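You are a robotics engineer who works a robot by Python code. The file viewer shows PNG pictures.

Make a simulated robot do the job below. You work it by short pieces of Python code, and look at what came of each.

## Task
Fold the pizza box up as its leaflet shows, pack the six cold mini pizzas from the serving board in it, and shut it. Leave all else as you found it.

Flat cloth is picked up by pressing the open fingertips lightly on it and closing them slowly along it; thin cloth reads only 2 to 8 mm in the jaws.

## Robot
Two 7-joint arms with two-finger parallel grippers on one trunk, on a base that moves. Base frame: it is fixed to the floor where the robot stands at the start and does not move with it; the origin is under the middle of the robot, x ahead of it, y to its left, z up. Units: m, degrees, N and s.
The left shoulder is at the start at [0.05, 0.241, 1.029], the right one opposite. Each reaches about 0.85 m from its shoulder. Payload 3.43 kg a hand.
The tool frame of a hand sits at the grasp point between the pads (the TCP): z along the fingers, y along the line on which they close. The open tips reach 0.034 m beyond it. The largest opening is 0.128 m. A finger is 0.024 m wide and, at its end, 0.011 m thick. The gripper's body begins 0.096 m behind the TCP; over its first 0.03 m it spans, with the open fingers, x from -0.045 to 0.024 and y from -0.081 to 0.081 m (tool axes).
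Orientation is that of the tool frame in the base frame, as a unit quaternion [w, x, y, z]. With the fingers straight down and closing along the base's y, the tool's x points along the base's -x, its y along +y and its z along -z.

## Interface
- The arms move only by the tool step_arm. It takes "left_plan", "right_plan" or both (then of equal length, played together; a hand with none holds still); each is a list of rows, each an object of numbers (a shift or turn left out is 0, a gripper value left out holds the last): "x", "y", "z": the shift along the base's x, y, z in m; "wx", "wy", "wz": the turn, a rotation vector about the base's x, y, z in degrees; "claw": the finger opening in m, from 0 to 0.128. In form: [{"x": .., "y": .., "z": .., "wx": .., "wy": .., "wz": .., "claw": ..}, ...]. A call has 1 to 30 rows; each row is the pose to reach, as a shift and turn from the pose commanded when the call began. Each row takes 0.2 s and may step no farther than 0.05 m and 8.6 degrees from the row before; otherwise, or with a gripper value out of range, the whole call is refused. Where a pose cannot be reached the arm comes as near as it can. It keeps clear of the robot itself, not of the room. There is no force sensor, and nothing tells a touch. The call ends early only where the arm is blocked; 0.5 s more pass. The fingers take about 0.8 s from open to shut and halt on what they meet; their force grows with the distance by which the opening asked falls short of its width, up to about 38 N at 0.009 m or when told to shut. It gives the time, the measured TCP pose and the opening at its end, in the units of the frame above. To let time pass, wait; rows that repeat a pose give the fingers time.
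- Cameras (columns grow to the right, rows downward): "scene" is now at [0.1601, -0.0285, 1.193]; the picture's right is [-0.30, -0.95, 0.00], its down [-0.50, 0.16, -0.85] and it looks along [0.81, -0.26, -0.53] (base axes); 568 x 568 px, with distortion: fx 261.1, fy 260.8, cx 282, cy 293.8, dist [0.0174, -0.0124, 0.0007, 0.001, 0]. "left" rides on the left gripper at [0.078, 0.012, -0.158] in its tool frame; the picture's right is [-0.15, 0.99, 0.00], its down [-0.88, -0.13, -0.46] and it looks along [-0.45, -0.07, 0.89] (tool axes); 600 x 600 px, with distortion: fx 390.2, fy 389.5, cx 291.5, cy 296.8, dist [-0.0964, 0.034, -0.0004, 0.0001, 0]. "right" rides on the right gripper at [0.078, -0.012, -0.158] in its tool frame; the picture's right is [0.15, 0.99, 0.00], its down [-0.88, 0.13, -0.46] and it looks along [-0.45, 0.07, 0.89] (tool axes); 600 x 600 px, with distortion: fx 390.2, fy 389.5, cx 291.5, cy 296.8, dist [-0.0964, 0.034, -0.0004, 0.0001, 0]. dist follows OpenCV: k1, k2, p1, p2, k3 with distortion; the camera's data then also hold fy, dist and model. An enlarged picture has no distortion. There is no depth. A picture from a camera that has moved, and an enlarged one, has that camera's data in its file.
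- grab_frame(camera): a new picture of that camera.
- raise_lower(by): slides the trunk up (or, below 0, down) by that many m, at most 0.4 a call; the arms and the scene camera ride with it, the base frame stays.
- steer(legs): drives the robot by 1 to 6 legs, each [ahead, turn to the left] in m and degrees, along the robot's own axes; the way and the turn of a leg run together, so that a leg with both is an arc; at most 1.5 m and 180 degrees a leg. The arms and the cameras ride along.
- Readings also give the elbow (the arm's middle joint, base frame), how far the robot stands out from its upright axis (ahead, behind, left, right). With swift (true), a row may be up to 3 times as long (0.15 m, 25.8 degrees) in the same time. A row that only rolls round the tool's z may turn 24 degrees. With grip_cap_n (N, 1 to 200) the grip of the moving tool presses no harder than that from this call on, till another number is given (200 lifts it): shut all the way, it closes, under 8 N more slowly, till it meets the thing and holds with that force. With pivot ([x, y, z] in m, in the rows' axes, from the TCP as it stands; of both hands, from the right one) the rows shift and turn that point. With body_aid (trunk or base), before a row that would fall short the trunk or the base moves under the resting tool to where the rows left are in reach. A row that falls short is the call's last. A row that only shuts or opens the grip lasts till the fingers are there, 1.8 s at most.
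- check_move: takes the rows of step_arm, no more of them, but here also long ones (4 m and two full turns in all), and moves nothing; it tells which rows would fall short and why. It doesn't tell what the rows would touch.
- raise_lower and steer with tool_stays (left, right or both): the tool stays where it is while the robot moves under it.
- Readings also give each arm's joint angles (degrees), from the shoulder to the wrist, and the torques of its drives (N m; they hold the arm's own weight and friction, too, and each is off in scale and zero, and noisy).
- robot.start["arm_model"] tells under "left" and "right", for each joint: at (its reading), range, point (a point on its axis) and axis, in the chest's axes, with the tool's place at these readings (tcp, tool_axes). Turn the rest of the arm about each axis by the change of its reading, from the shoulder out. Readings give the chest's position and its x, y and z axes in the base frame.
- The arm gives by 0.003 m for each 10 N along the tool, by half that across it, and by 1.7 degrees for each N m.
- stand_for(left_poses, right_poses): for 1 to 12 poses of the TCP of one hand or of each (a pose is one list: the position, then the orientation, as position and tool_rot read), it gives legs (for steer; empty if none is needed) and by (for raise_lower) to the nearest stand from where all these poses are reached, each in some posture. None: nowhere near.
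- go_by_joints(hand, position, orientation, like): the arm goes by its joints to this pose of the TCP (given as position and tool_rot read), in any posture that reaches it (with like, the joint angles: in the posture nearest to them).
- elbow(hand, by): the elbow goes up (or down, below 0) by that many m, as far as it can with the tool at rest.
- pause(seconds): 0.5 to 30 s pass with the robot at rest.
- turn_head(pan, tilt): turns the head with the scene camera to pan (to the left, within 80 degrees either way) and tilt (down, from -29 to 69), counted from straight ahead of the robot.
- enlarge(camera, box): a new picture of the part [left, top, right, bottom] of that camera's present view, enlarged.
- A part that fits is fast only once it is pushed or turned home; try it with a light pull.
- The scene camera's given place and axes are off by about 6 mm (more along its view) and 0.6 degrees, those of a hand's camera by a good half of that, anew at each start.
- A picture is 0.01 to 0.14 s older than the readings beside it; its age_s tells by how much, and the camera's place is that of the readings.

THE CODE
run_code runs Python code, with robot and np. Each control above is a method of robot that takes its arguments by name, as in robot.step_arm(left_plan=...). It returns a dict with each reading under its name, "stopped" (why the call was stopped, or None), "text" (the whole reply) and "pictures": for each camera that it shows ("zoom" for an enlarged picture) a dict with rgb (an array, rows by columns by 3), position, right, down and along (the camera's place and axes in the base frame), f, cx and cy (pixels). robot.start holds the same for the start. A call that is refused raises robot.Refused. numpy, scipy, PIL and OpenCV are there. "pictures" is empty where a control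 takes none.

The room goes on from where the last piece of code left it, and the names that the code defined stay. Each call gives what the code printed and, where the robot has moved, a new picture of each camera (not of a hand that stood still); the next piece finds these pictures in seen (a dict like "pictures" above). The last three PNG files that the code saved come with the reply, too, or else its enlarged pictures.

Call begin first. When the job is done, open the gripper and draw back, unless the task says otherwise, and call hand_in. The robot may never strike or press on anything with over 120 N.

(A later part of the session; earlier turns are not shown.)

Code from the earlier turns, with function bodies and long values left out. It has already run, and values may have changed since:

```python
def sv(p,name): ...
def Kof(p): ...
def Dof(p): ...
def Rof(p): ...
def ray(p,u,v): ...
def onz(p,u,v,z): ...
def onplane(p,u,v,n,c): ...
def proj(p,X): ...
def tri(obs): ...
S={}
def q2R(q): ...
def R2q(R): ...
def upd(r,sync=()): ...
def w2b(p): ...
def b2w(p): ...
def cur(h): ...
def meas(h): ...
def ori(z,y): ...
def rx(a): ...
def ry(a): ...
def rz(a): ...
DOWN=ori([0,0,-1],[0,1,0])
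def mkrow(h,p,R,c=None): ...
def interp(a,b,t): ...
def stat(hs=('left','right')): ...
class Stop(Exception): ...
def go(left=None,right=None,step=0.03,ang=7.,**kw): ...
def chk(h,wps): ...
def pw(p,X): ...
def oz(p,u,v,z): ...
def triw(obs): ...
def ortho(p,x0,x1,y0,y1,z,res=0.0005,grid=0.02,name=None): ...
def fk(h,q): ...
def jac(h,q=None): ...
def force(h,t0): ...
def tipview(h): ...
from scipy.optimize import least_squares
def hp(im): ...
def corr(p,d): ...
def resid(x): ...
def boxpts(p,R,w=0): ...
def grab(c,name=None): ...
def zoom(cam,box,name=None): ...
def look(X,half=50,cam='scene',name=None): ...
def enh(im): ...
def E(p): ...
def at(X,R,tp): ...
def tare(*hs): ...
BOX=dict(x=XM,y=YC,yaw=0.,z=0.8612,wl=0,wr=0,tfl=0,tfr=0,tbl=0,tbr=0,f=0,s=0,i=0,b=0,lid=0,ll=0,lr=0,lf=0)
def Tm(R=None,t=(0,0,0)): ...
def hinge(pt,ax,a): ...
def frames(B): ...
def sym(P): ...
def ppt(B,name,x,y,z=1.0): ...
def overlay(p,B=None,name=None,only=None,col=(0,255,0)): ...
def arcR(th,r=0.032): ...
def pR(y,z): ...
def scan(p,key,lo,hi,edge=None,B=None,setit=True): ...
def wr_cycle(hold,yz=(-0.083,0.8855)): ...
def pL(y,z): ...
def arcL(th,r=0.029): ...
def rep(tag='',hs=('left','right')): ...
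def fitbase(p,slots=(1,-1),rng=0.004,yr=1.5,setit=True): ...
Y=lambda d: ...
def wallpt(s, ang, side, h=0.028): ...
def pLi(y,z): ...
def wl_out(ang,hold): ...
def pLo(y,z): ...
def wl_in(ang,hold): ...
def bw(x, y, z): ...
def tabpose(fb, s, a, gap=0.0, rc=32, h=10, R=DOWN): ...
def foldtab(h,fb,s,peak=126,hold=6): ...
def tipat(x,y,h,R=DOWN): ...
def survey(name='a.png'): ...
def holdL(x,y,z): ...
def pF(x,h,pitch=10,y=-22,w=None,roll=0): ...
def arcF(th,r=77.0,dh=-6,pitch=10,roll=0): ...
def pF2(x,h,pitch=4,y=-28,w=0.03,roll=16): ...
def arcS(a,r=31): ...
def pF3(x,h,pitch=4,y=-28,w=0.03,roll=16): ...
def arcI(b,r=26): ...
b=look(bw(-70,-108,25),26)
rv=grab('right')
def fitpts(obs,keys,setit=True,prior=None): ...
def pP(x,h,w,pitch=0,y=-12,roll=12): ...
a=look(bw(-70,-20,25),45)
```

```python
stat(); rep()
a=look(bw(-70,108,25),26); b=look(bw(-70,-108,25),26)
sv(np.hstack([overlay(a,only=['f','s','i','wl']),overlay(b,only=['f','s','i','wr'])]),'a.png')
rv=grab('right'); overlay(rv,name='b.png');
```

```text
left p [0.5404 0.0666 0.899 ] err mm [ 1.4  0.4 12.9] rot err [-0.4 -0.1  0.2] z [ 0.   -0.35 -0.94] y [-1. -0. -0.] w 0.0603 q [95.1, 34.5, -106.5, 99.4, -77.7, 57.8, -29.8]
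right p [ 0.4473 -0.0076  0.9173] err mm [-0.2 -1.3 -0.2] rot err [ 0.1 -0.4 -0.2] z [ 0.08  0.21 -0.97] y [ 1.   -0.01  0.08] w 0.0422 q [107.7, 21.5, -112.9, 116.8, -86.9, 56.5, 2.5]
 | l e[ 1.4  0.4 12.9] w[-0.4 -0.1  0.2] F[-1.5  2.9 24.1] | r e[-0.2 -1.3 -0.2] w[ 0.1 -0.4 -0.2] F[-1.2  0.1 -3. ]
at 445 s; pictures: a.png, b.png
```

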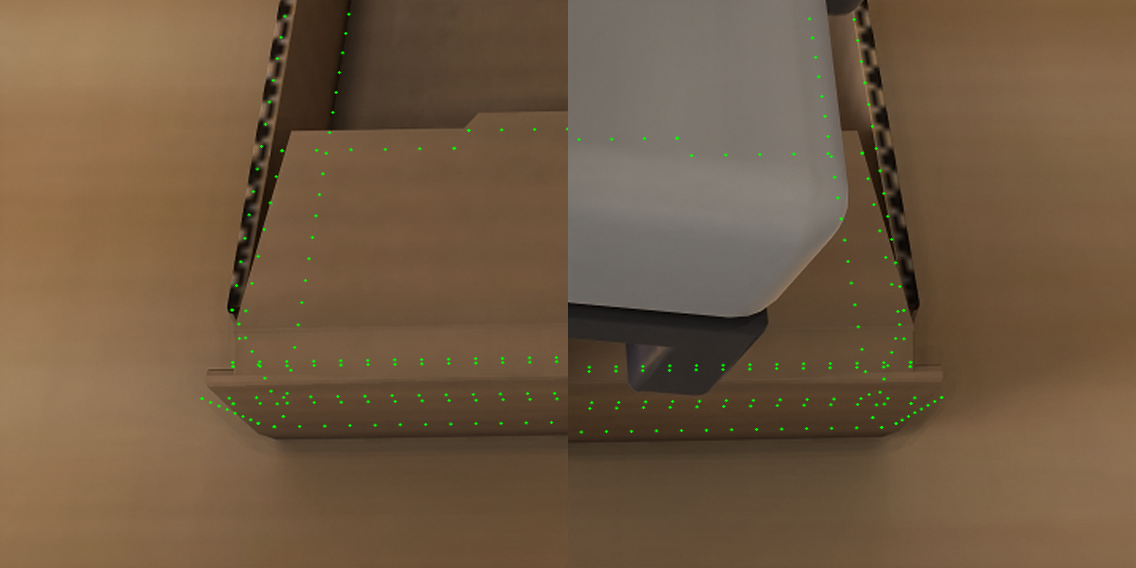

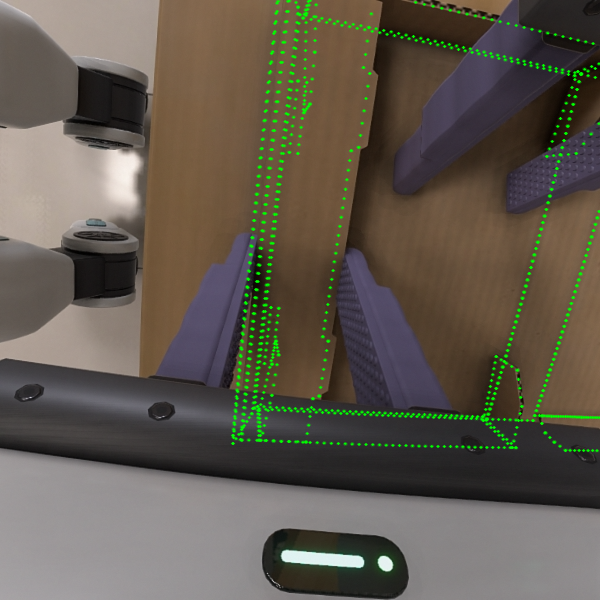

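```python
p0,R0=cur('right')
go(right=(p0,R0,0.062)); go(right=(p0+[-0.004,0,0.05],R0),step=0.008)
for w in (0.036,0.036,0.032,0.026,0.02):
    r=go(right=[(cur('right')[0]+[0,0,0.0005],R0,w)]); a=S['right_width']; t=S['time_s']
    upd(robot.pause(seconds=0.7)); print(w,a,S['right_width'],t)
a=look(bw(-70,108,25),26); overlay(a,only=['f','s','i','wl'],name='a.png');
```

```text
0.036 0.0358 0.0358 448.3
0.036 0.0358 0.0358 449.3
0.032 0.0317 0.0317 450.9
0.026 0.0258 0.0258 452.6
0.02 0.0199 0.0199 453.9
at 455 s; pictures: scene, right, a.png
```

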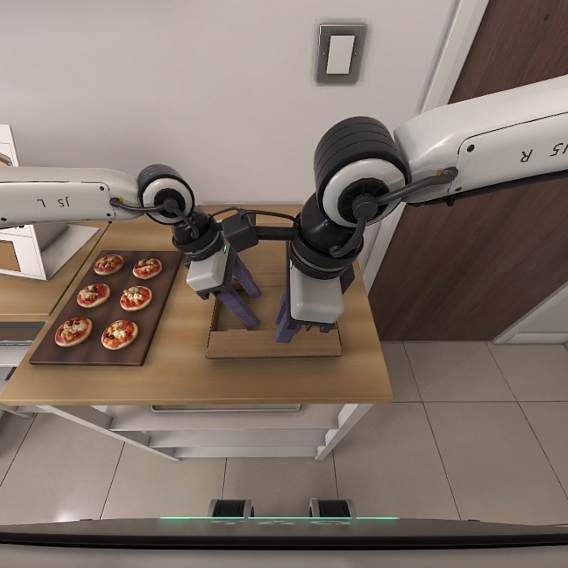

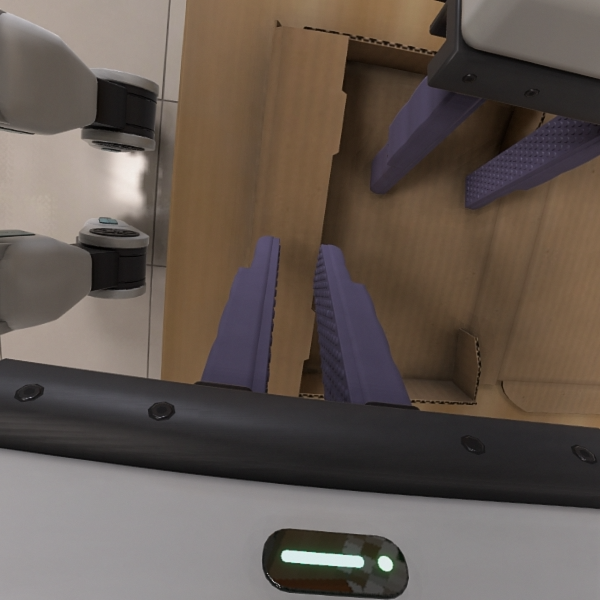

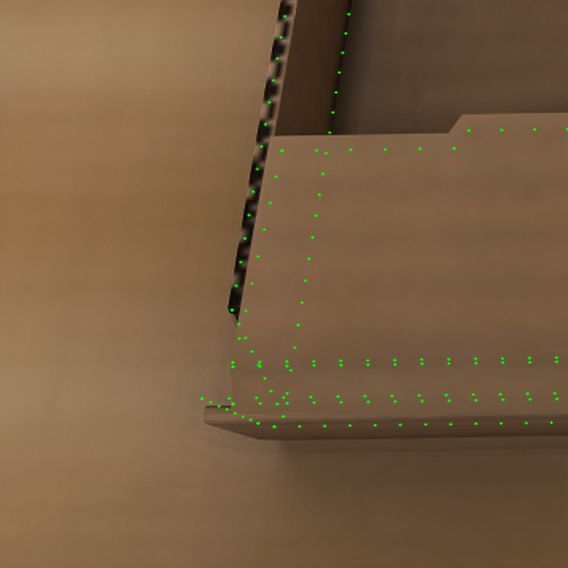

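```python
go(right=pP(-106,80,0.06,10)); go(right=pP(-104,31,0.06,10),step=0.008); tare('right')
go(right=pP(-86,31,0.06,10),step=0.004); rep(hs=['right'])
go(right=pP(-86,35,0.06,12),step=0.004)
sv(look(bw(-70,108,25),26),'a.png')
go(right=[pP(-86,35,w,12) for w in (0.05,0.039,0.028,0.028)]); rep(S['right_width'],hs=['right'])
sv(look(bw(-70,108,25),26),'b.png')
for h,pt in [(30,9),(24,6)]:
    go(right=pP(-85.5,h,0.028,pt)[:2],step=0.003); rep((h,S['right_width']),['right'])
sv(look(bw(-70,108,25),26),'c.png')
```

```text
| r e[-0.2 -0.8  1.3] w[-0.  -0.2 -0.1] F[-3.  -1.1 -0. ]
0.0279 | r e[ 0.7 -1.4  2.9] w[-0.1 -0.5  0.2] F[-1.6  1.4 -2.2]
(30, 0.0278) | r e[ 0.7 -1.   3.4] w[-0.  -0.3 -0. ] F[-1.3  0.2  2.1]
(24, 0.0277) | r e[ 1.4 -0.6  2.5] w[ 0.2 -0.5 -0.3] F[-0.1  0.   1.9]
at 462 s; pictures: scene, right, a.png, b.png, c.png
```

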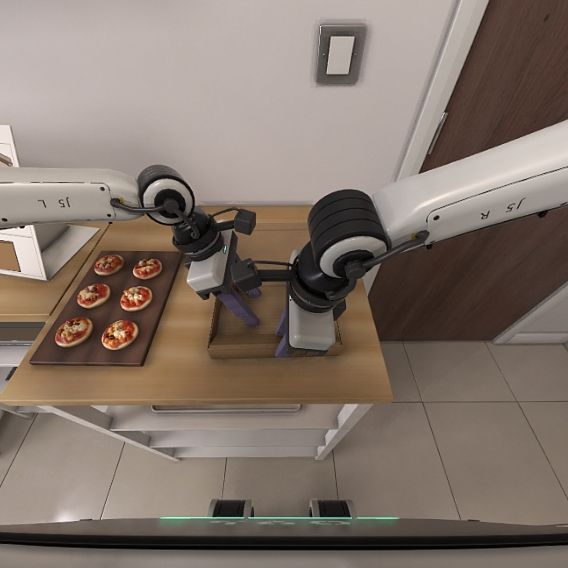

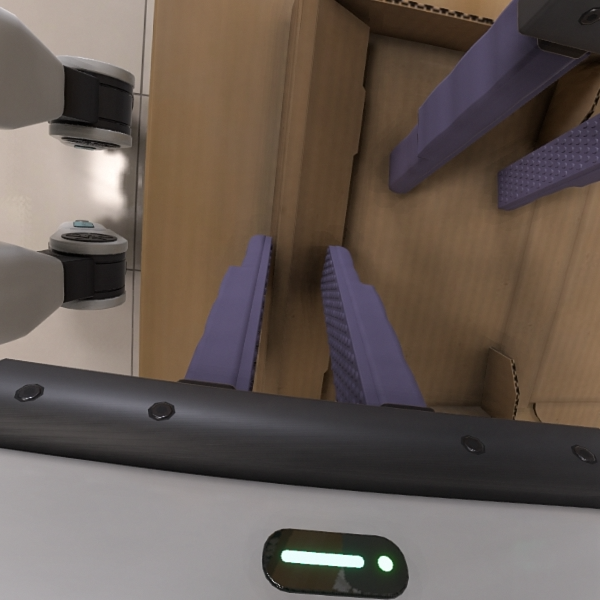

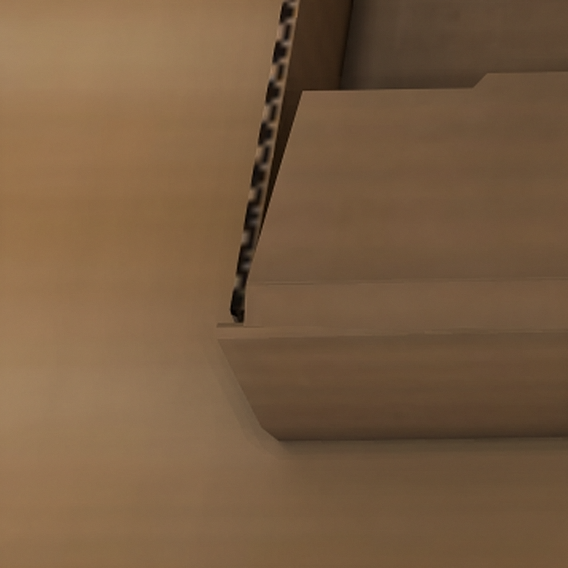

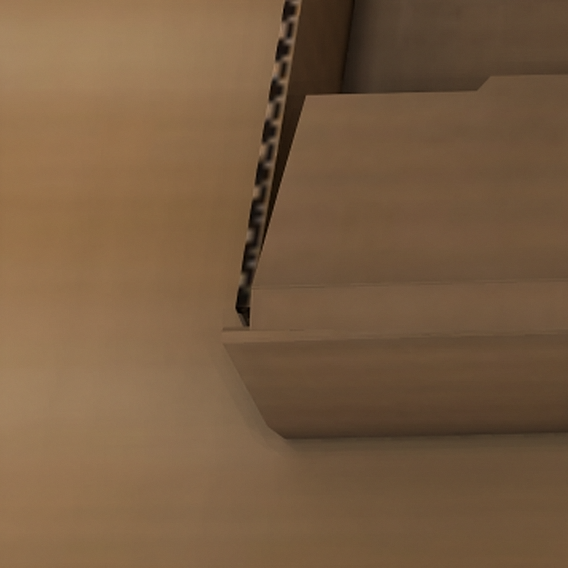

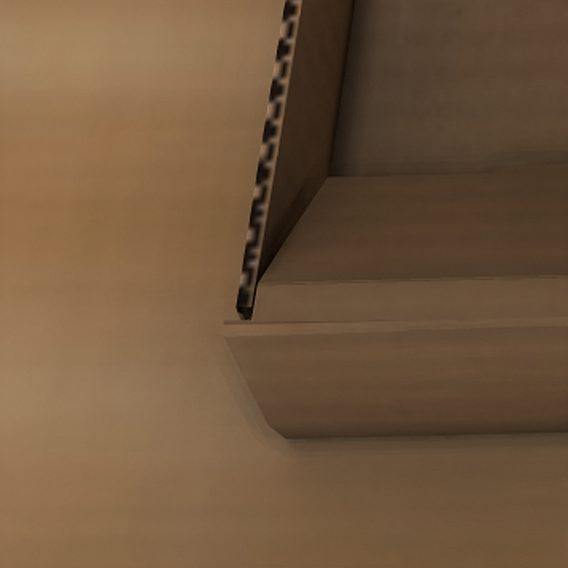

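```python
go(right=pP(-85.5,18,0.028,3)[:2],step=0.003); rep(S['right_width'],['right'])
go(right=pP(-85.5,14,0.020,1),step=0.003); rep(S['right_width'],['right'])
sv(enh(look(bw(-70,65,10),110,'right')['rgb']),'a.png')
go(right=pP(-85.5,12,0.013,0),step=0.002); upd(robot.pause(seconds=0.5)); rep(S['right_width'],['right'])
sv(enh(look(bw(-70,65,10),110,'right')['rgb']),'b.png')
sv(look(bw(-70,108,25),26),'c.png')
```

```text
0.0283 | r e[ 2.3 -1.2  3.6] w[ 0.  -0.3 -0. ] F[-0.1  1.2  1.8]
0.02 | r e[ 2.6 -0.8  5.2] w[ 0.1 -0.5  0.2] F[0.9 1.6 3.6]
0.0183 | r e[ 4.  -0.2  6. ] w[-0.1 -1.5  0.2] F[4.8 0.7 7.8]
at 466 s; pictures: scene, right, a.png, b.png, c.png
```

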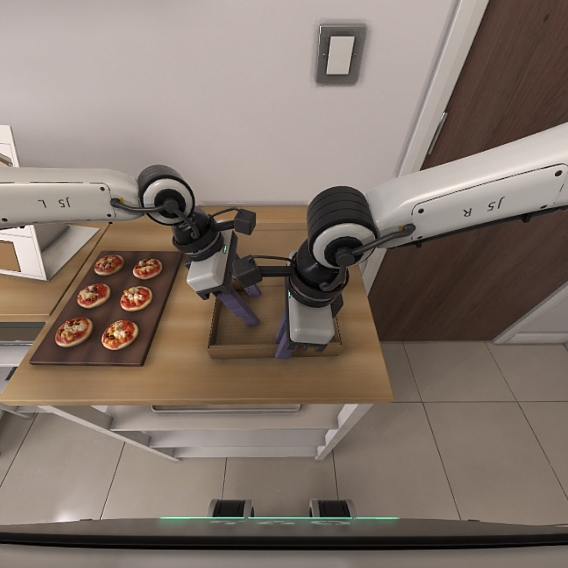

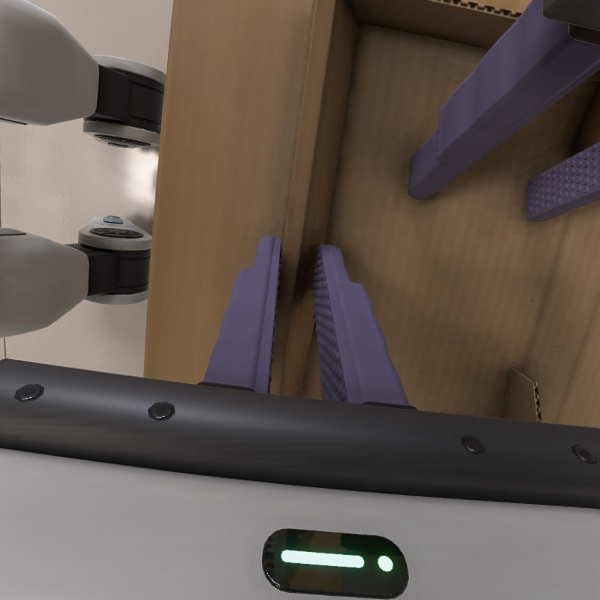

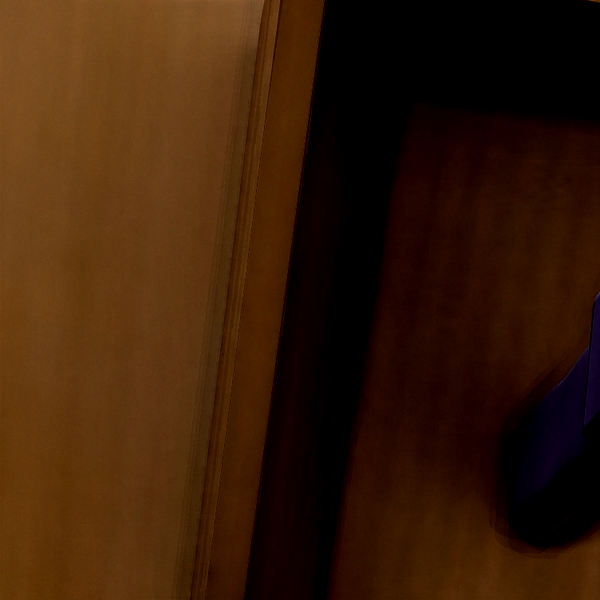

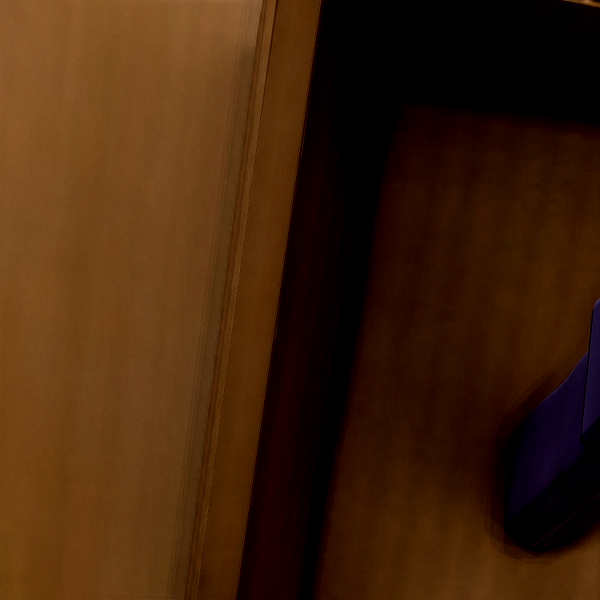

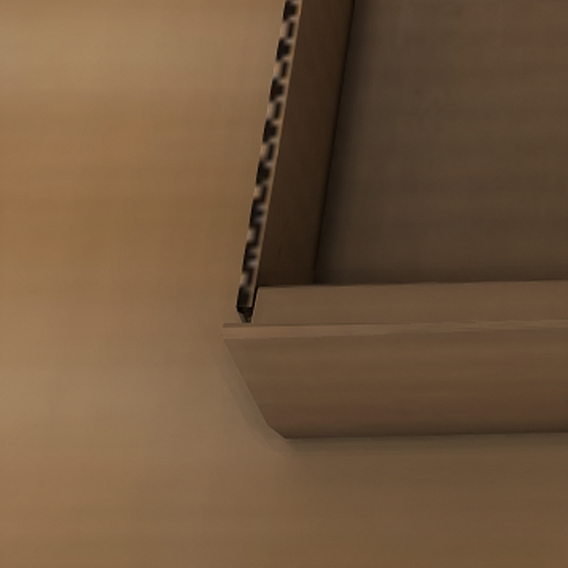

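```python
def bright(p,g=2.6): return np.clip((p['rgb'].astype(float)-12)*g,0,255).astype('u1')
for h in (15,17,19,21):
    go(right=pP(-85.5,h,0.013,0)[:2],step=0.002); rep((h,S['right_width']),['right'])
    if S['right_width']<0.0145: break
sv(bright(look(bw(-70,65,10),110,'right')),'a.png')
```

```text
(15, 0.0183) | r e[ 3.9 -0.2  3. ] w[-0.1 -1.5  0.2] F[ 3.8  3.4 -0.6]
(17, 0.0183) | r e[ 3.8 -0.2  1. ] w[-0.1 -1.5  0.2] F[ 5.2  3.9 -3.6]
(19, 0.0183) | r e[ 3.8 -0.2 -1. ] w[-0.1 -1.5  0.2] F[ 5.5  4.4 -7.9]
(21, 0.0182) | r e[ 3.7 -0.1 -2.9] w[-0.2 -1.5  0.2] F[  5.7   4.7 -11.9]
at 467 s; pictures: scene, a.png
```

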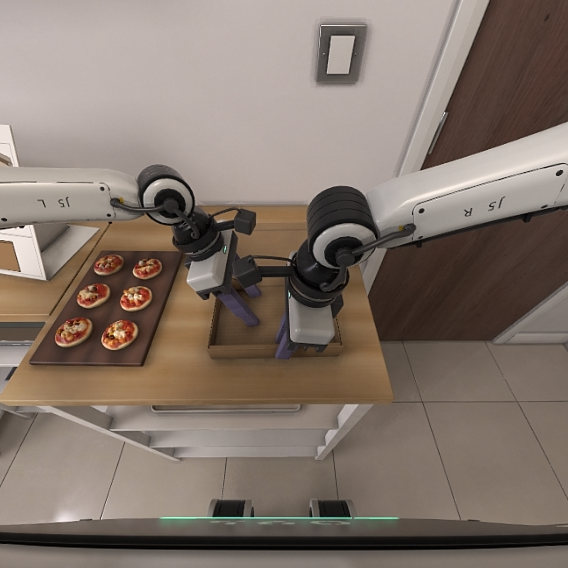

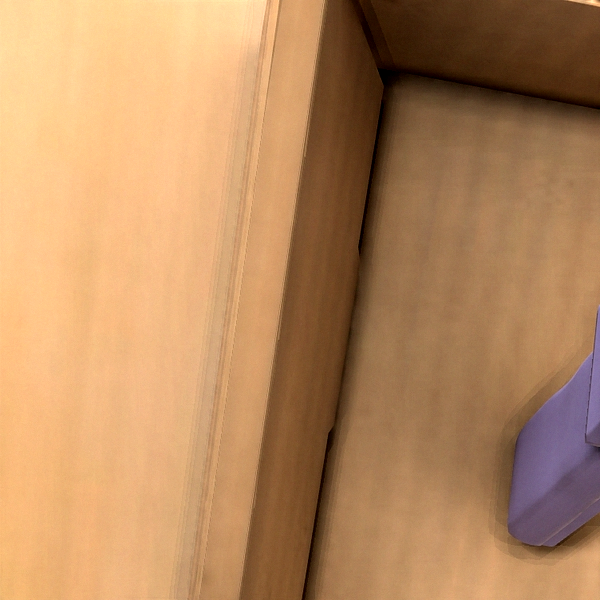

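```python
go(right=pP(-84,17,0.013,0)[:2],step=0.002)
go(right=pP(-85,17,0.024,0),step=0.002); rep(S['right_width'],['right'])
for h in (12,9,6.5):
    go(right=pP(-85,h,0.024,0)[:2],step=0.002); rep((h,S['right_width']),['right'])
sv(bright(look(bw(-70,35,10),130,'right')),'a.png')
```

```text
0.0241 | r e[ 0.6 -1.2  1.1] w[-0.1 -0.2 -0. ] F[-1.   1.4 -0.4]
(12, 0.0242) | r e[ 0.9 -0.3  3.6] w[-0.  -0.2 -0. ] F[-1.1  0.5  3.2]
(9, 0.0245) | r e[0.8 0.6 3. ] w[-0.  -0.2 -0. ] F[-1.5  0.3  3. ]
(6.5, 0.0245) | r e[ 1.4 -0.9  4.7] w[-0.  -0.2 -0. ] F[0.4 0.8 2.2]
at 472 s; pictures: scene, right, a.png
```

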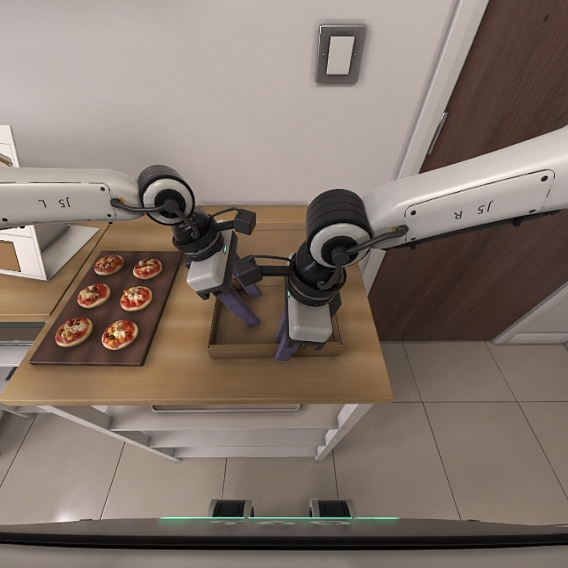

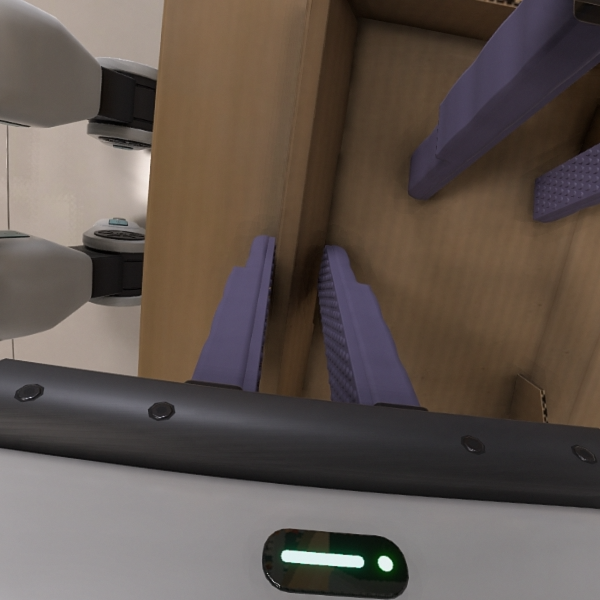

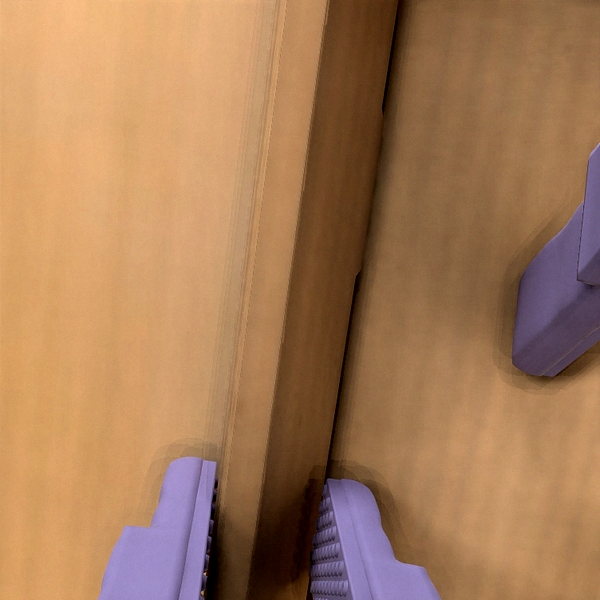

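```python
go(right=pP(-85,10.5,0.024,0)[:2],step=0.002)
for w,wx in ((0.017,0.019),(0.010,0.015),(0.003,0.011)):
    pp=pP(-85,11,wx,0)
    go(right=(pp[0],pp[1],w),step=0.002); upd(robot.pause(seconds=0.6)); rep((w,S['right_width']))
sv(bright(look(bw(-70,35,10),130,'right')),'a.png')
```

```text
(0.017, 0.0211) | l e[ 2.7 -0.7 12.8] w[-0.5 -0.1  0.2] F[ 0.   1.5 23.3] | r e[ 0.5 -1.6  2.4] w[-0.1 -1.2  0.4] F[ 2.6  2.4 -6.2]
(0.01, 0.0185) | l e[ 2.7 -0.7 12.8] w[-0.5 -0.1  0.2] F[-0.4  1.6 23.6] | r e[ 2.  -0.9  1.3] w[-0.2 -1.8  0.4] F[ 3.9  1.6 -4.8]
(0.003, 0.0184) | l e[ 2.7 -0.7 12.7] w[-0.5 -0.1  0.2] F[-0.4  1.6 23.7] | r e[ 3.8 -0.9  1.3] w[-0.2 -1.8  0.4] F[ 4.9  0.6 -4.2]
at 477 s; pictures: scene, right, a.png
```

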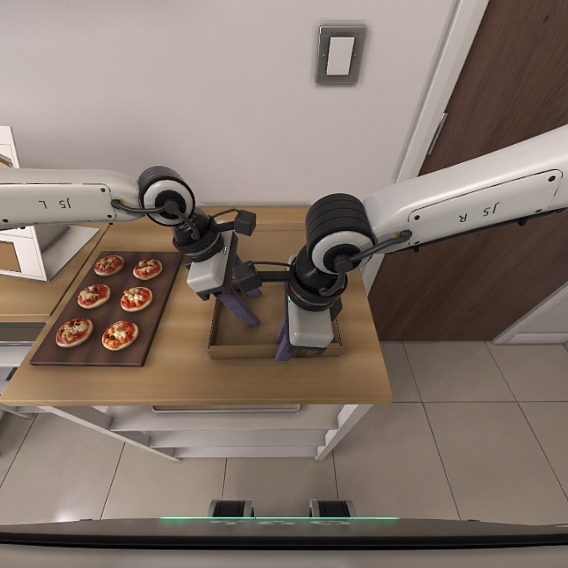

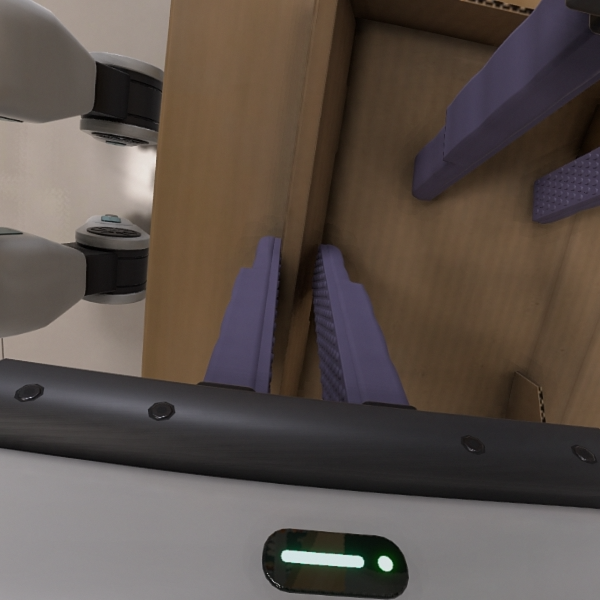

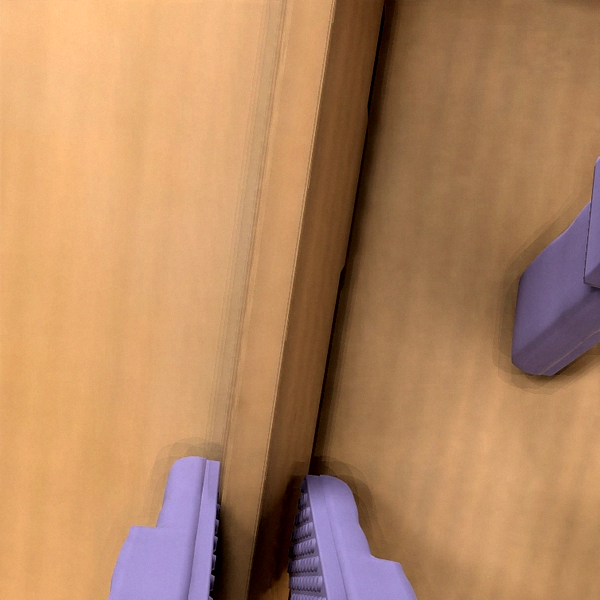

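```python
lv=grab('left'); sv(bright(lv,2.8),'a.png')
sv(bright(look(bw(-66,62,3),60,'left'),3.5),'b.png')
a=look(bw(-70,108,25),26); b=look(bw(-70,-108,25),26)
sv(np.hstack([a['rgb'],b['rgb']]),'c.png')
```

```text
at 477 s; pictures: a.png, b.png, c.png
```

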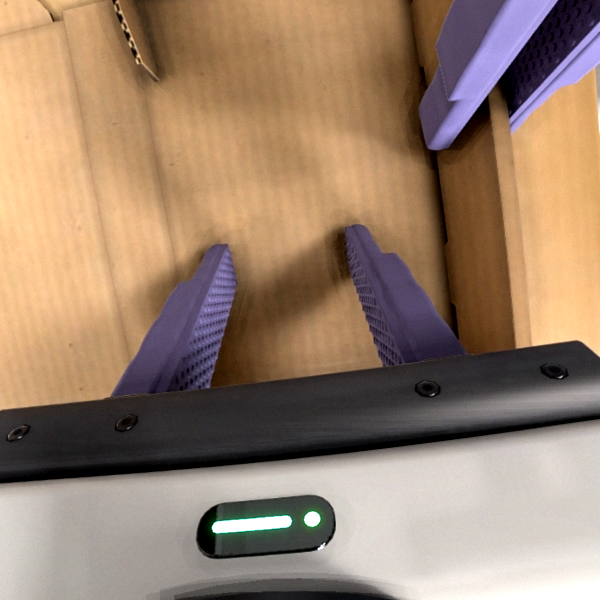

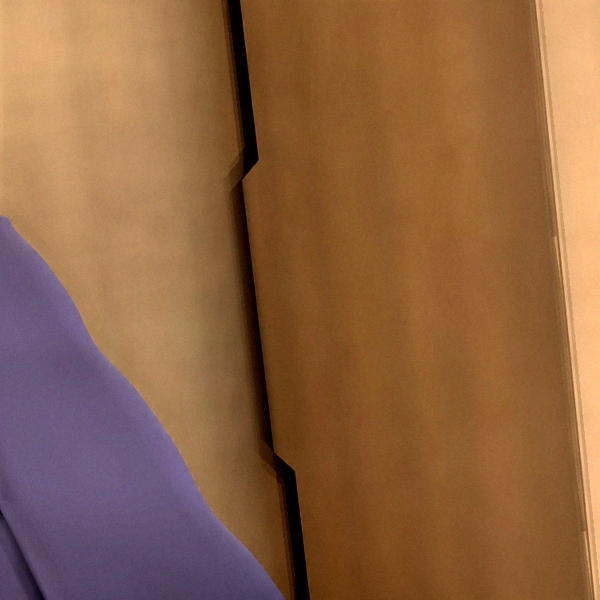

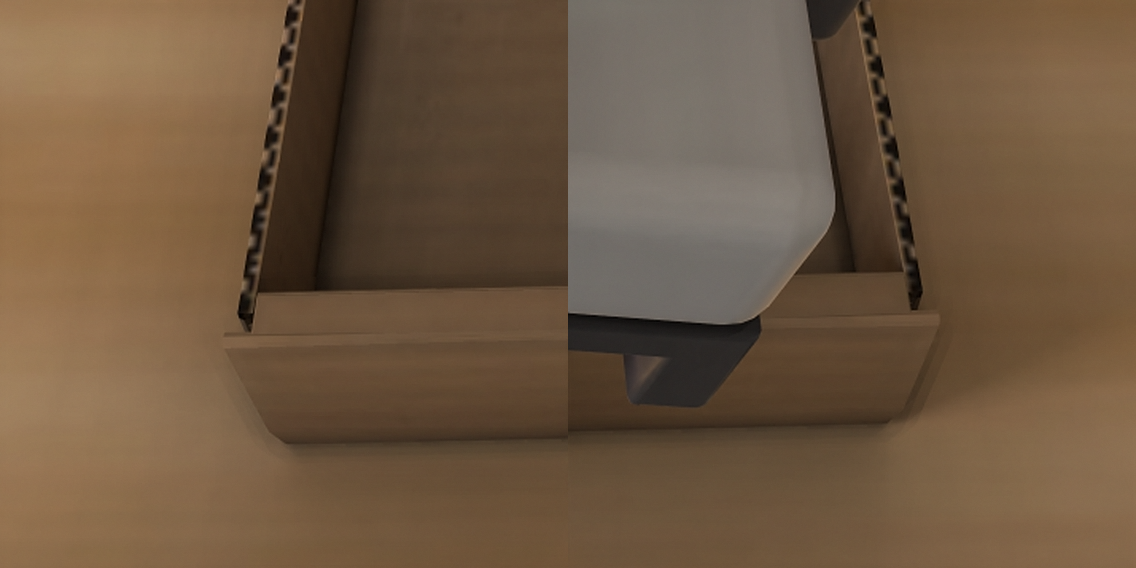

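```python
lz=look(bw(-66,62,3),60,'left')
BOX.update(f=88,s=95,i=65)
fitpts([(a,'f',(-122.25,115,0),(225,340)),(a,'f',(-84.5,114,-1),(287,443)),(a,'s',(-128.55,110.5,-1),(257,294)),
 (b,'f',(-122.25,-115,0),(371,319)),(b,'f',(-84.5,-114,-1),(320,422)),(b,'s',(-128.55,-110.5,-1),(335,272)),
 (lz,'i',(-167.6,47,-1),(243,180)),(lz,'i',(-167.6,78.5,-1),(274,453)),(lz,'i',(-164.5,45,-1),(259,160)),(lz,'i',(-164.5,80.5,-1),(296,472))],['x','y','yaw','f','s','i'])
def loc(n,l,B=None):
    F=frames(B or BOX); return np.round((np.linalg.inv(F['base'])@F[n]@np.array([*l,1.]))[:3],1)
print(loc('f',(-122.25,0,0)),loc('i',(-128.55,0,0)),loc('i',(-167.6,0,-1)),loc('i',(-167.6,0,1)))
q=dict(lz);q['rgb']=bright(lz,3.5);overlay(q,name='a.png');
Fb=np.linalg.inv(frames(BOX)['base'])
for u,v in ((243,180),(274,453)): print((Fb@np.r_[oz(lz,u,v,0.863)*1000,1])[:3])
```

```text
{'x': 0.5221, 'y': 0.0135, 'yaw': 1.2, 'f': 88.2, 's': 72.3, 'i': 84.3} res mm [-0.7 -0.2 -1.3 -0.1 -0.9  0.3 -0.6 -0.5 -0.  -0.1  0.1  0.4 -0.4 -1.3
 -0.2 -0.3 -0.  -1.4 -0.  -0.3]
[-85.    0.   38.5] [-79.    0.   40.6] [-61.5   0.    5.7] [-63.3   0.    4.8]
[-63.044  48.389   1.8  ]
[-62.9765  79.5623   1.8   ]
at 477 s; pictures: a.png
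```

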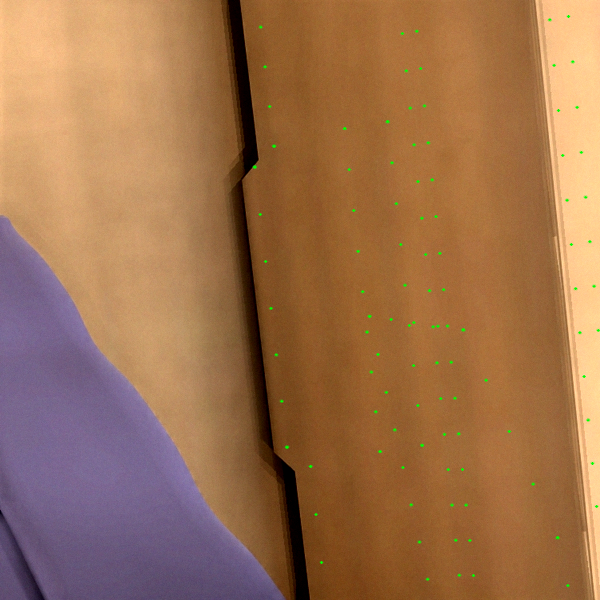

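```python
BOX.update(f=88,s=97,i=62)
pm,Rm=meas('right'); w=S['right_width']
piv=pm+Rm.apply([0,-w/2,0.034]); print((Fb@np.r_[piv*1000,1])[:3])
R0=cur('right')[1]
piv0=piv-np.array([0.001,-0.0008,0.001])
for pt in (3,6,9,12):
    R=ry(-pt)*R0; w=S['right_width']
    go(right=(at(piv0,R,[0,-w/2,0.034]),R),ang=1.5); rep((pt,S['right_width']),['right'])
    if S['right_width']<0.011: break
sv(bright(look(bw(-66,62,3),60,'left'),3.5),'b.png')
```

```text
[-85.4665 -11.9949  12.0529]
(3, 0.015) | r e[-0.  -1.4  2.3] w[-0.3 -0.9  0.5] F[-2.4  1.3 -3.8]
(6, 0.0121) | r e[-0.7 -0.3  2.6] w[-0.2 -0.4  0.3] F[-3.7 -0.7 -1.2]
(9, 0.0117) | r e[1.1 0.1 2.9] w[-0.1  0.6  0. ] F[ 2.8  2.6 -3.8]
(12, 0.0129) | r e[2.2 0.2 2.6] w[ 0.   0.9 -0. ] F[ 4.   1.9 -0.6]
at 480 s; pictures: scene, right, b.png
```

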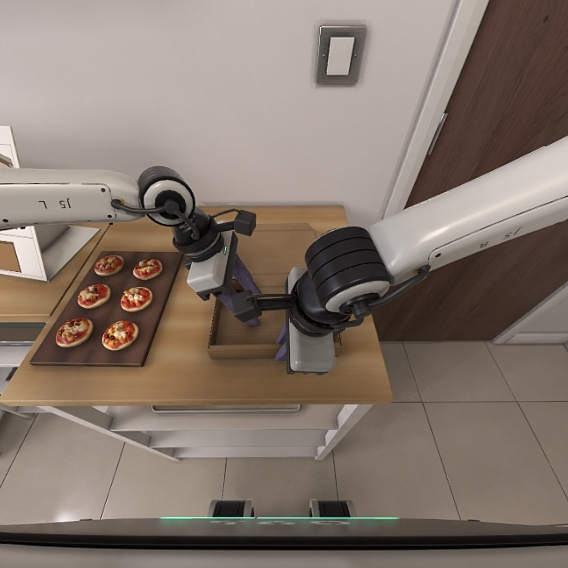

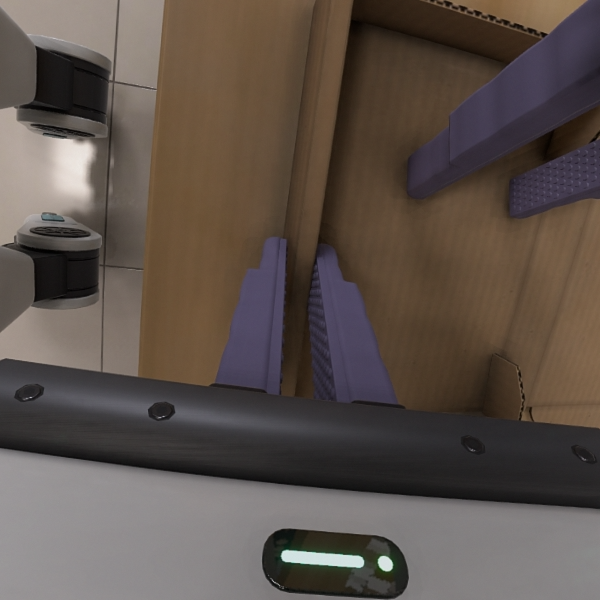

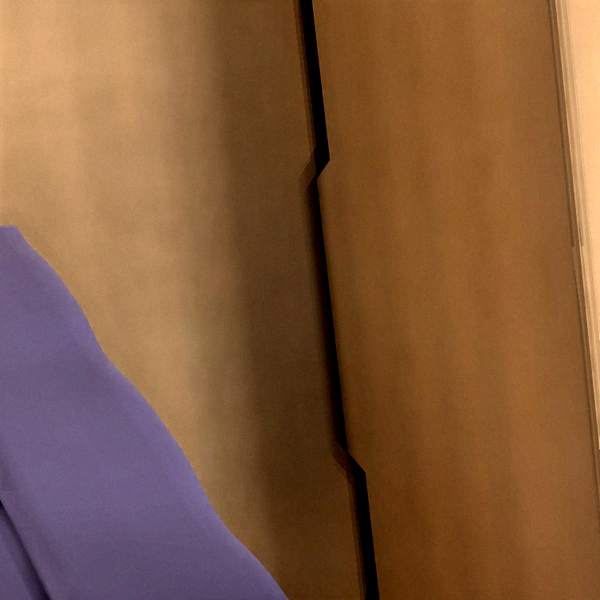

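```python
for pt in (9,6,3,0):
    R=ry(-pt)*R0; w=S['right_width']
    go(right=(at(piv0,R,[0,-w/2,0.034]),R),ang=1.5); rep((pt,S['right_width']),['right'])
lz=look(bw(-66,62,3),60,'left'); sv(bright(lz,3.5),'b.png')
```

```text
(9, 0.012) | r e[ 2.6 -0.2  3.3] w[0.1 0.  0.1] F[ 3.   2.  -1.9]
(6, 0.0115) | r e[ 0.6 -0.9  3.1] w[ 0.  -0.4  0. ] F[ 1.1  3.8 -1. ]
(3, 0.0114) | r e[-0.4 -0.4  4.8] w[-0.2 -0.8  0.3] F[ 0.8  2.5 -2.4]
(0, 0.0113) | r e[ 1.1 -0.8  3.6] w[-0.2 -1.3  0.3] F[ 1.7  2.8 -0.5]
at 483 s; pictures: scene, right, b.png
```

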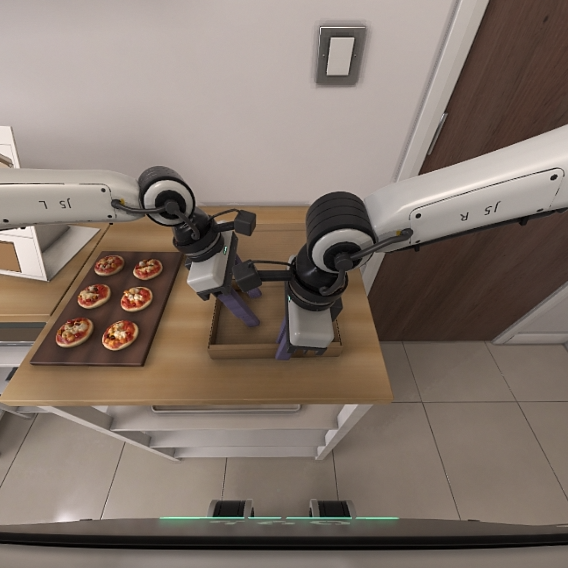

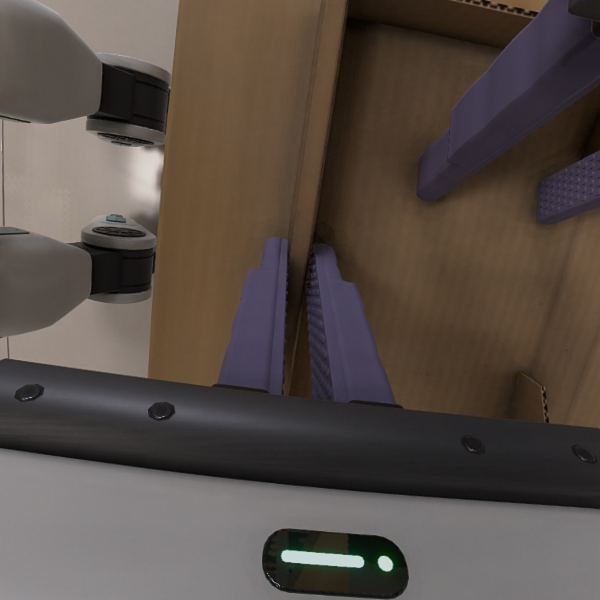

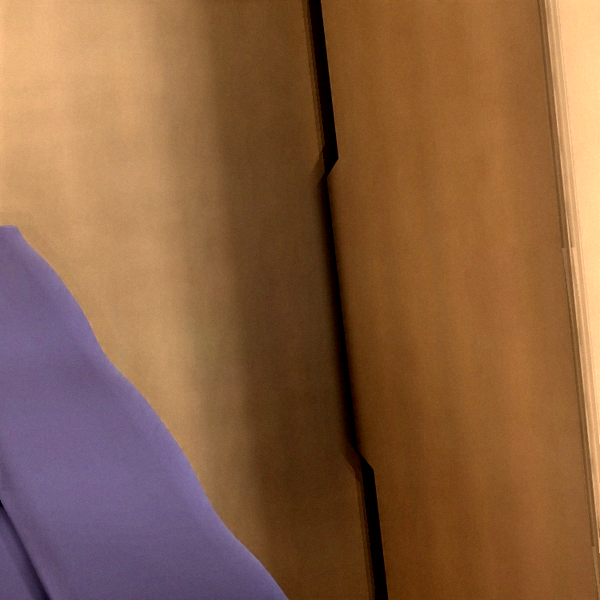

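```python
def tabx():
    lz=look(bw(-72,62,3),50,'left'); return lz
for pt in (2,4,5,3,1,3,5,3):
    R=ry(-pt)*R0; w=S['right_width']
    go(right=(at(piv0,R,[0,-w/2,0.034]),R),ang=1.); rep((pt,S['right_width']),['right'])
    if S['right_width']<0.0085: break
lz=tabx(); q=dict(lz);q['rgb']=bright(lz,3.5);overlay(q,name='b.png',only=['base']);
```

```text
(2, 0.009) | r e[ 1.4 -1.3  3.3] w[-0.  -0.1  0.1] F[-0.3  4.1  0.1]
(4, 0.0097) | r e[ 1.2 -0.9  4.4] w[0.1 0.4 0.1] F[2.4 4.3 0. ]
(5, 0.0096) | r e[ 1.1 -1.   4.3] w[0.3 0.5 0.3] F[ 2.8  4.3 -0.1]
(3, 0.0095) | r e[ 0.5 -0.9  4.3] w[ 0.  -0.1  0. ] F[ 1.4  2.7 -0.3]
(1, 0.0093) | r e[ 1.  -0.7  4.4] w[-0.  -0.7  0.3] F[ 0.2  1.7 -0.2]
(3, 0.0093) | r e[ 1.8 -0.8  4.2] w[-0.1  0.3  0.3] F[ 2.9  2.9 -1.8]
(5, 0.0098) | r e[ 1.4 -0.1  4. ] w[0.2 0.6 0.1] F[ 3.1  4.5 -0.5]
(3, 0.0093) | r e[ 1.  -1.5  3.7] w[ 0.  -0.1  0.2] F[-0.2  4.1  0.3]
at 489 s; pictures: scene, b.png
```

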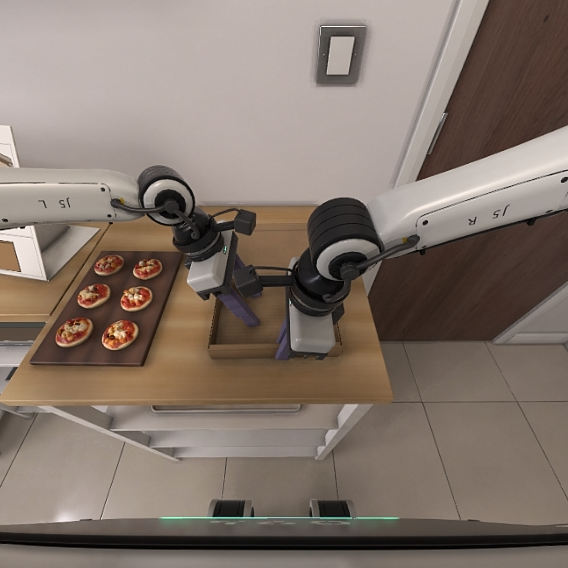

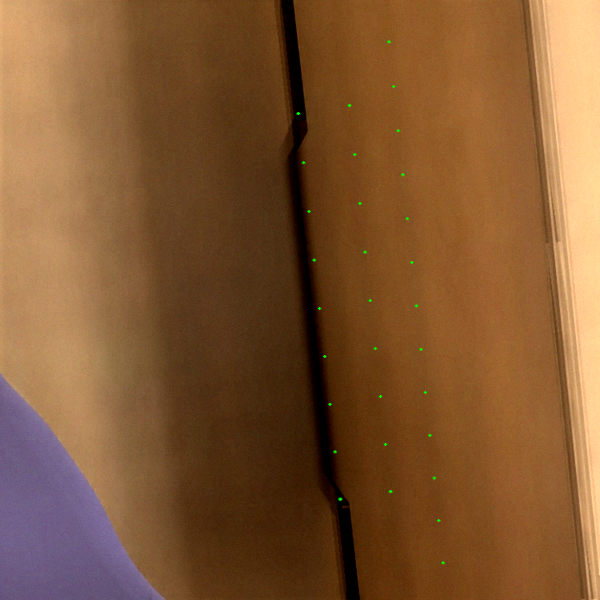

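```python
go(right=(None,None,0.0)); rep(S['right_width'],['right'])
for pt in (1,-1,-2,0,2,3,1):
    R=ry(-pt)*R0; w=S['right_width']
    go(right=(at(piv0,R,[0,-w/2,0.034]),R),ang=1.); rep((pt,S['right_width']),['right'])
lz=tabx(); q=dict(lz);q['rgb']=bright(lz,3.5);overlay(q,name='b.png',only=['base']);
a=look(bw(-70,108,25),26); b=look(bw(-70,-108,25),26)
sv(np.hstack([a['rgb'],b['rgb']]),'c.png')
```

```text
0.0092 | r e[ 1.2 -1.5  3.7] w[0.2 0.1 0.3] F[-0.6  3.7  0.8]
(1, 0.0091) | r e[ 0.7 -0.6  4.4] w[ 0.2 -0.9  0.3] F[-0.1  3.9 -0.7]
(-1, 0.0082) | r e[ 0.9 -1.3  3.7] w[ 0.2 -0.7  0.4] F[-0.2  2.4  2.2]
(-2, 0.0082) | r e[ 1.2 -1.3  3.8] w[ 0.1 -0.8  0.4] F[0.1 1.9 2. ]
(0, 0.0082) | r e[ 1.6 -1.4  3.7] w[ 0.1 -0.2  0.5] F[ 1.6  4.3 -0.9]
(2, 0.0084) | r e[ 2.9 -1.   4.3] w[0.1 0.8 0.4] F[ 3.3  2.2 -1.4]
(3, 0.0088) | r e[ 3.1 -1.   4.3] w[0.2 1.2 0.3] F[ 3.7  4.5 -0.6]
(1, 0.0083) | r e[ 2.1 -1.   4.3] w[0.2 0.2 0.4] F[ 1.8  4.4 -0.5]
at 494 s; pictures: scene, b.png, c.png
```

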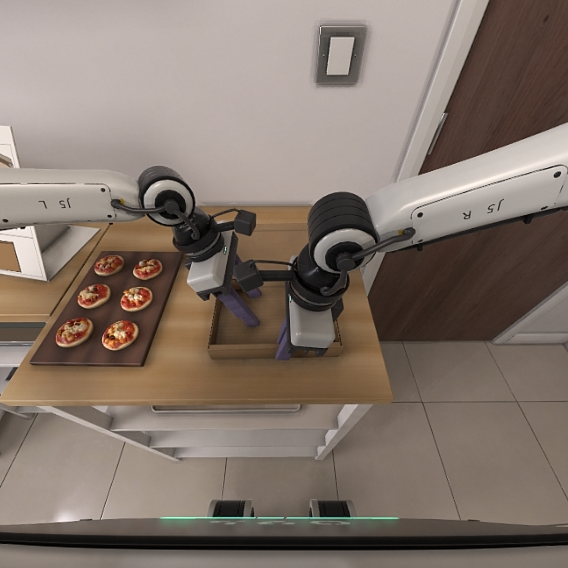

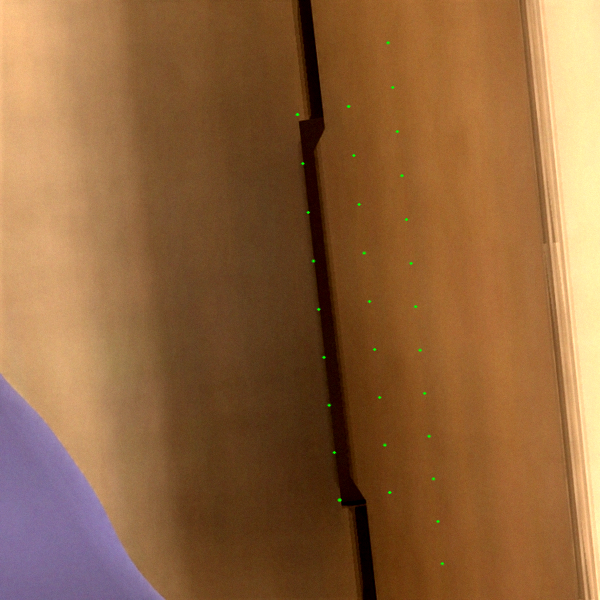

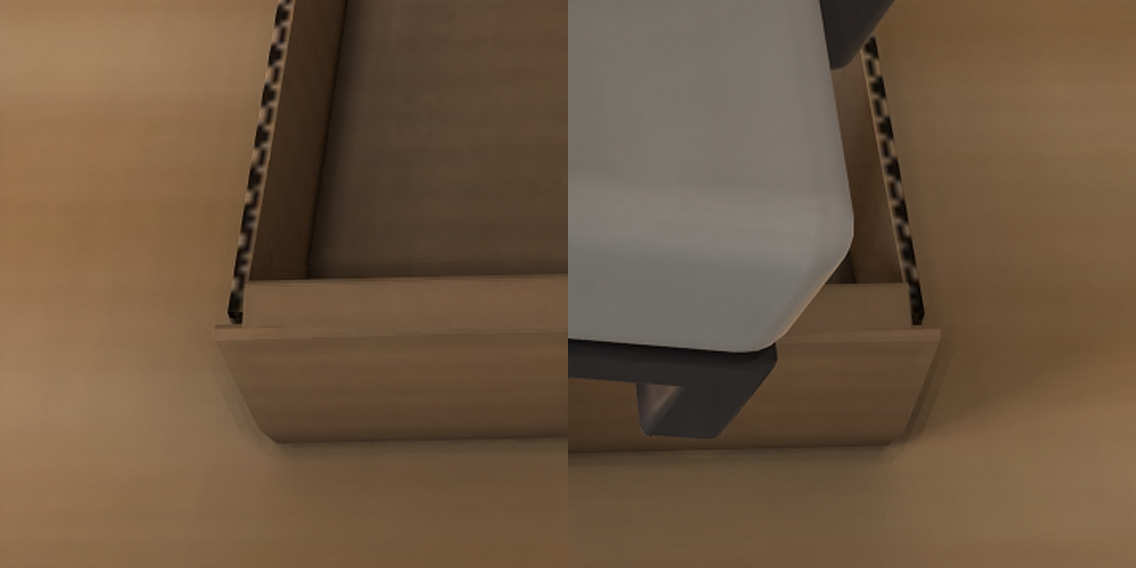

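```python
R=ry(2)*R0; go(right=(at(piv0+[0.001,0,-0.002],R,[0,-0.0041,0.034]),R),ang=1.); rep(S['right_width'])
upd(robot.pause(seconds=12))
z1=tabx()
go(right=(at(piv0+[0.001,0,0.002],R0,[0,-0.0041,0.034]),R0),ang=1.)
go(right=(None,None,0.014)); z2=tabx()
go(right=(None,None,0.03)); z3=tabx()
sv(np.hstack([bright(z,3.5)[:,150:600] for z in (z1,z2,z3)]),'b.png')
```

```text
0.0083 | l e[ 2.5 -0.9 12.8] w[-0.5 -0.3  0.3] F[ 0.5  1.7 23.1] | r e[-1.1 -1.9  6. ] w[ 0.1 -0.7  0.4] F[-1.2  1.9  2.9]
at 509 s; pictures: scene, right, b.png
```

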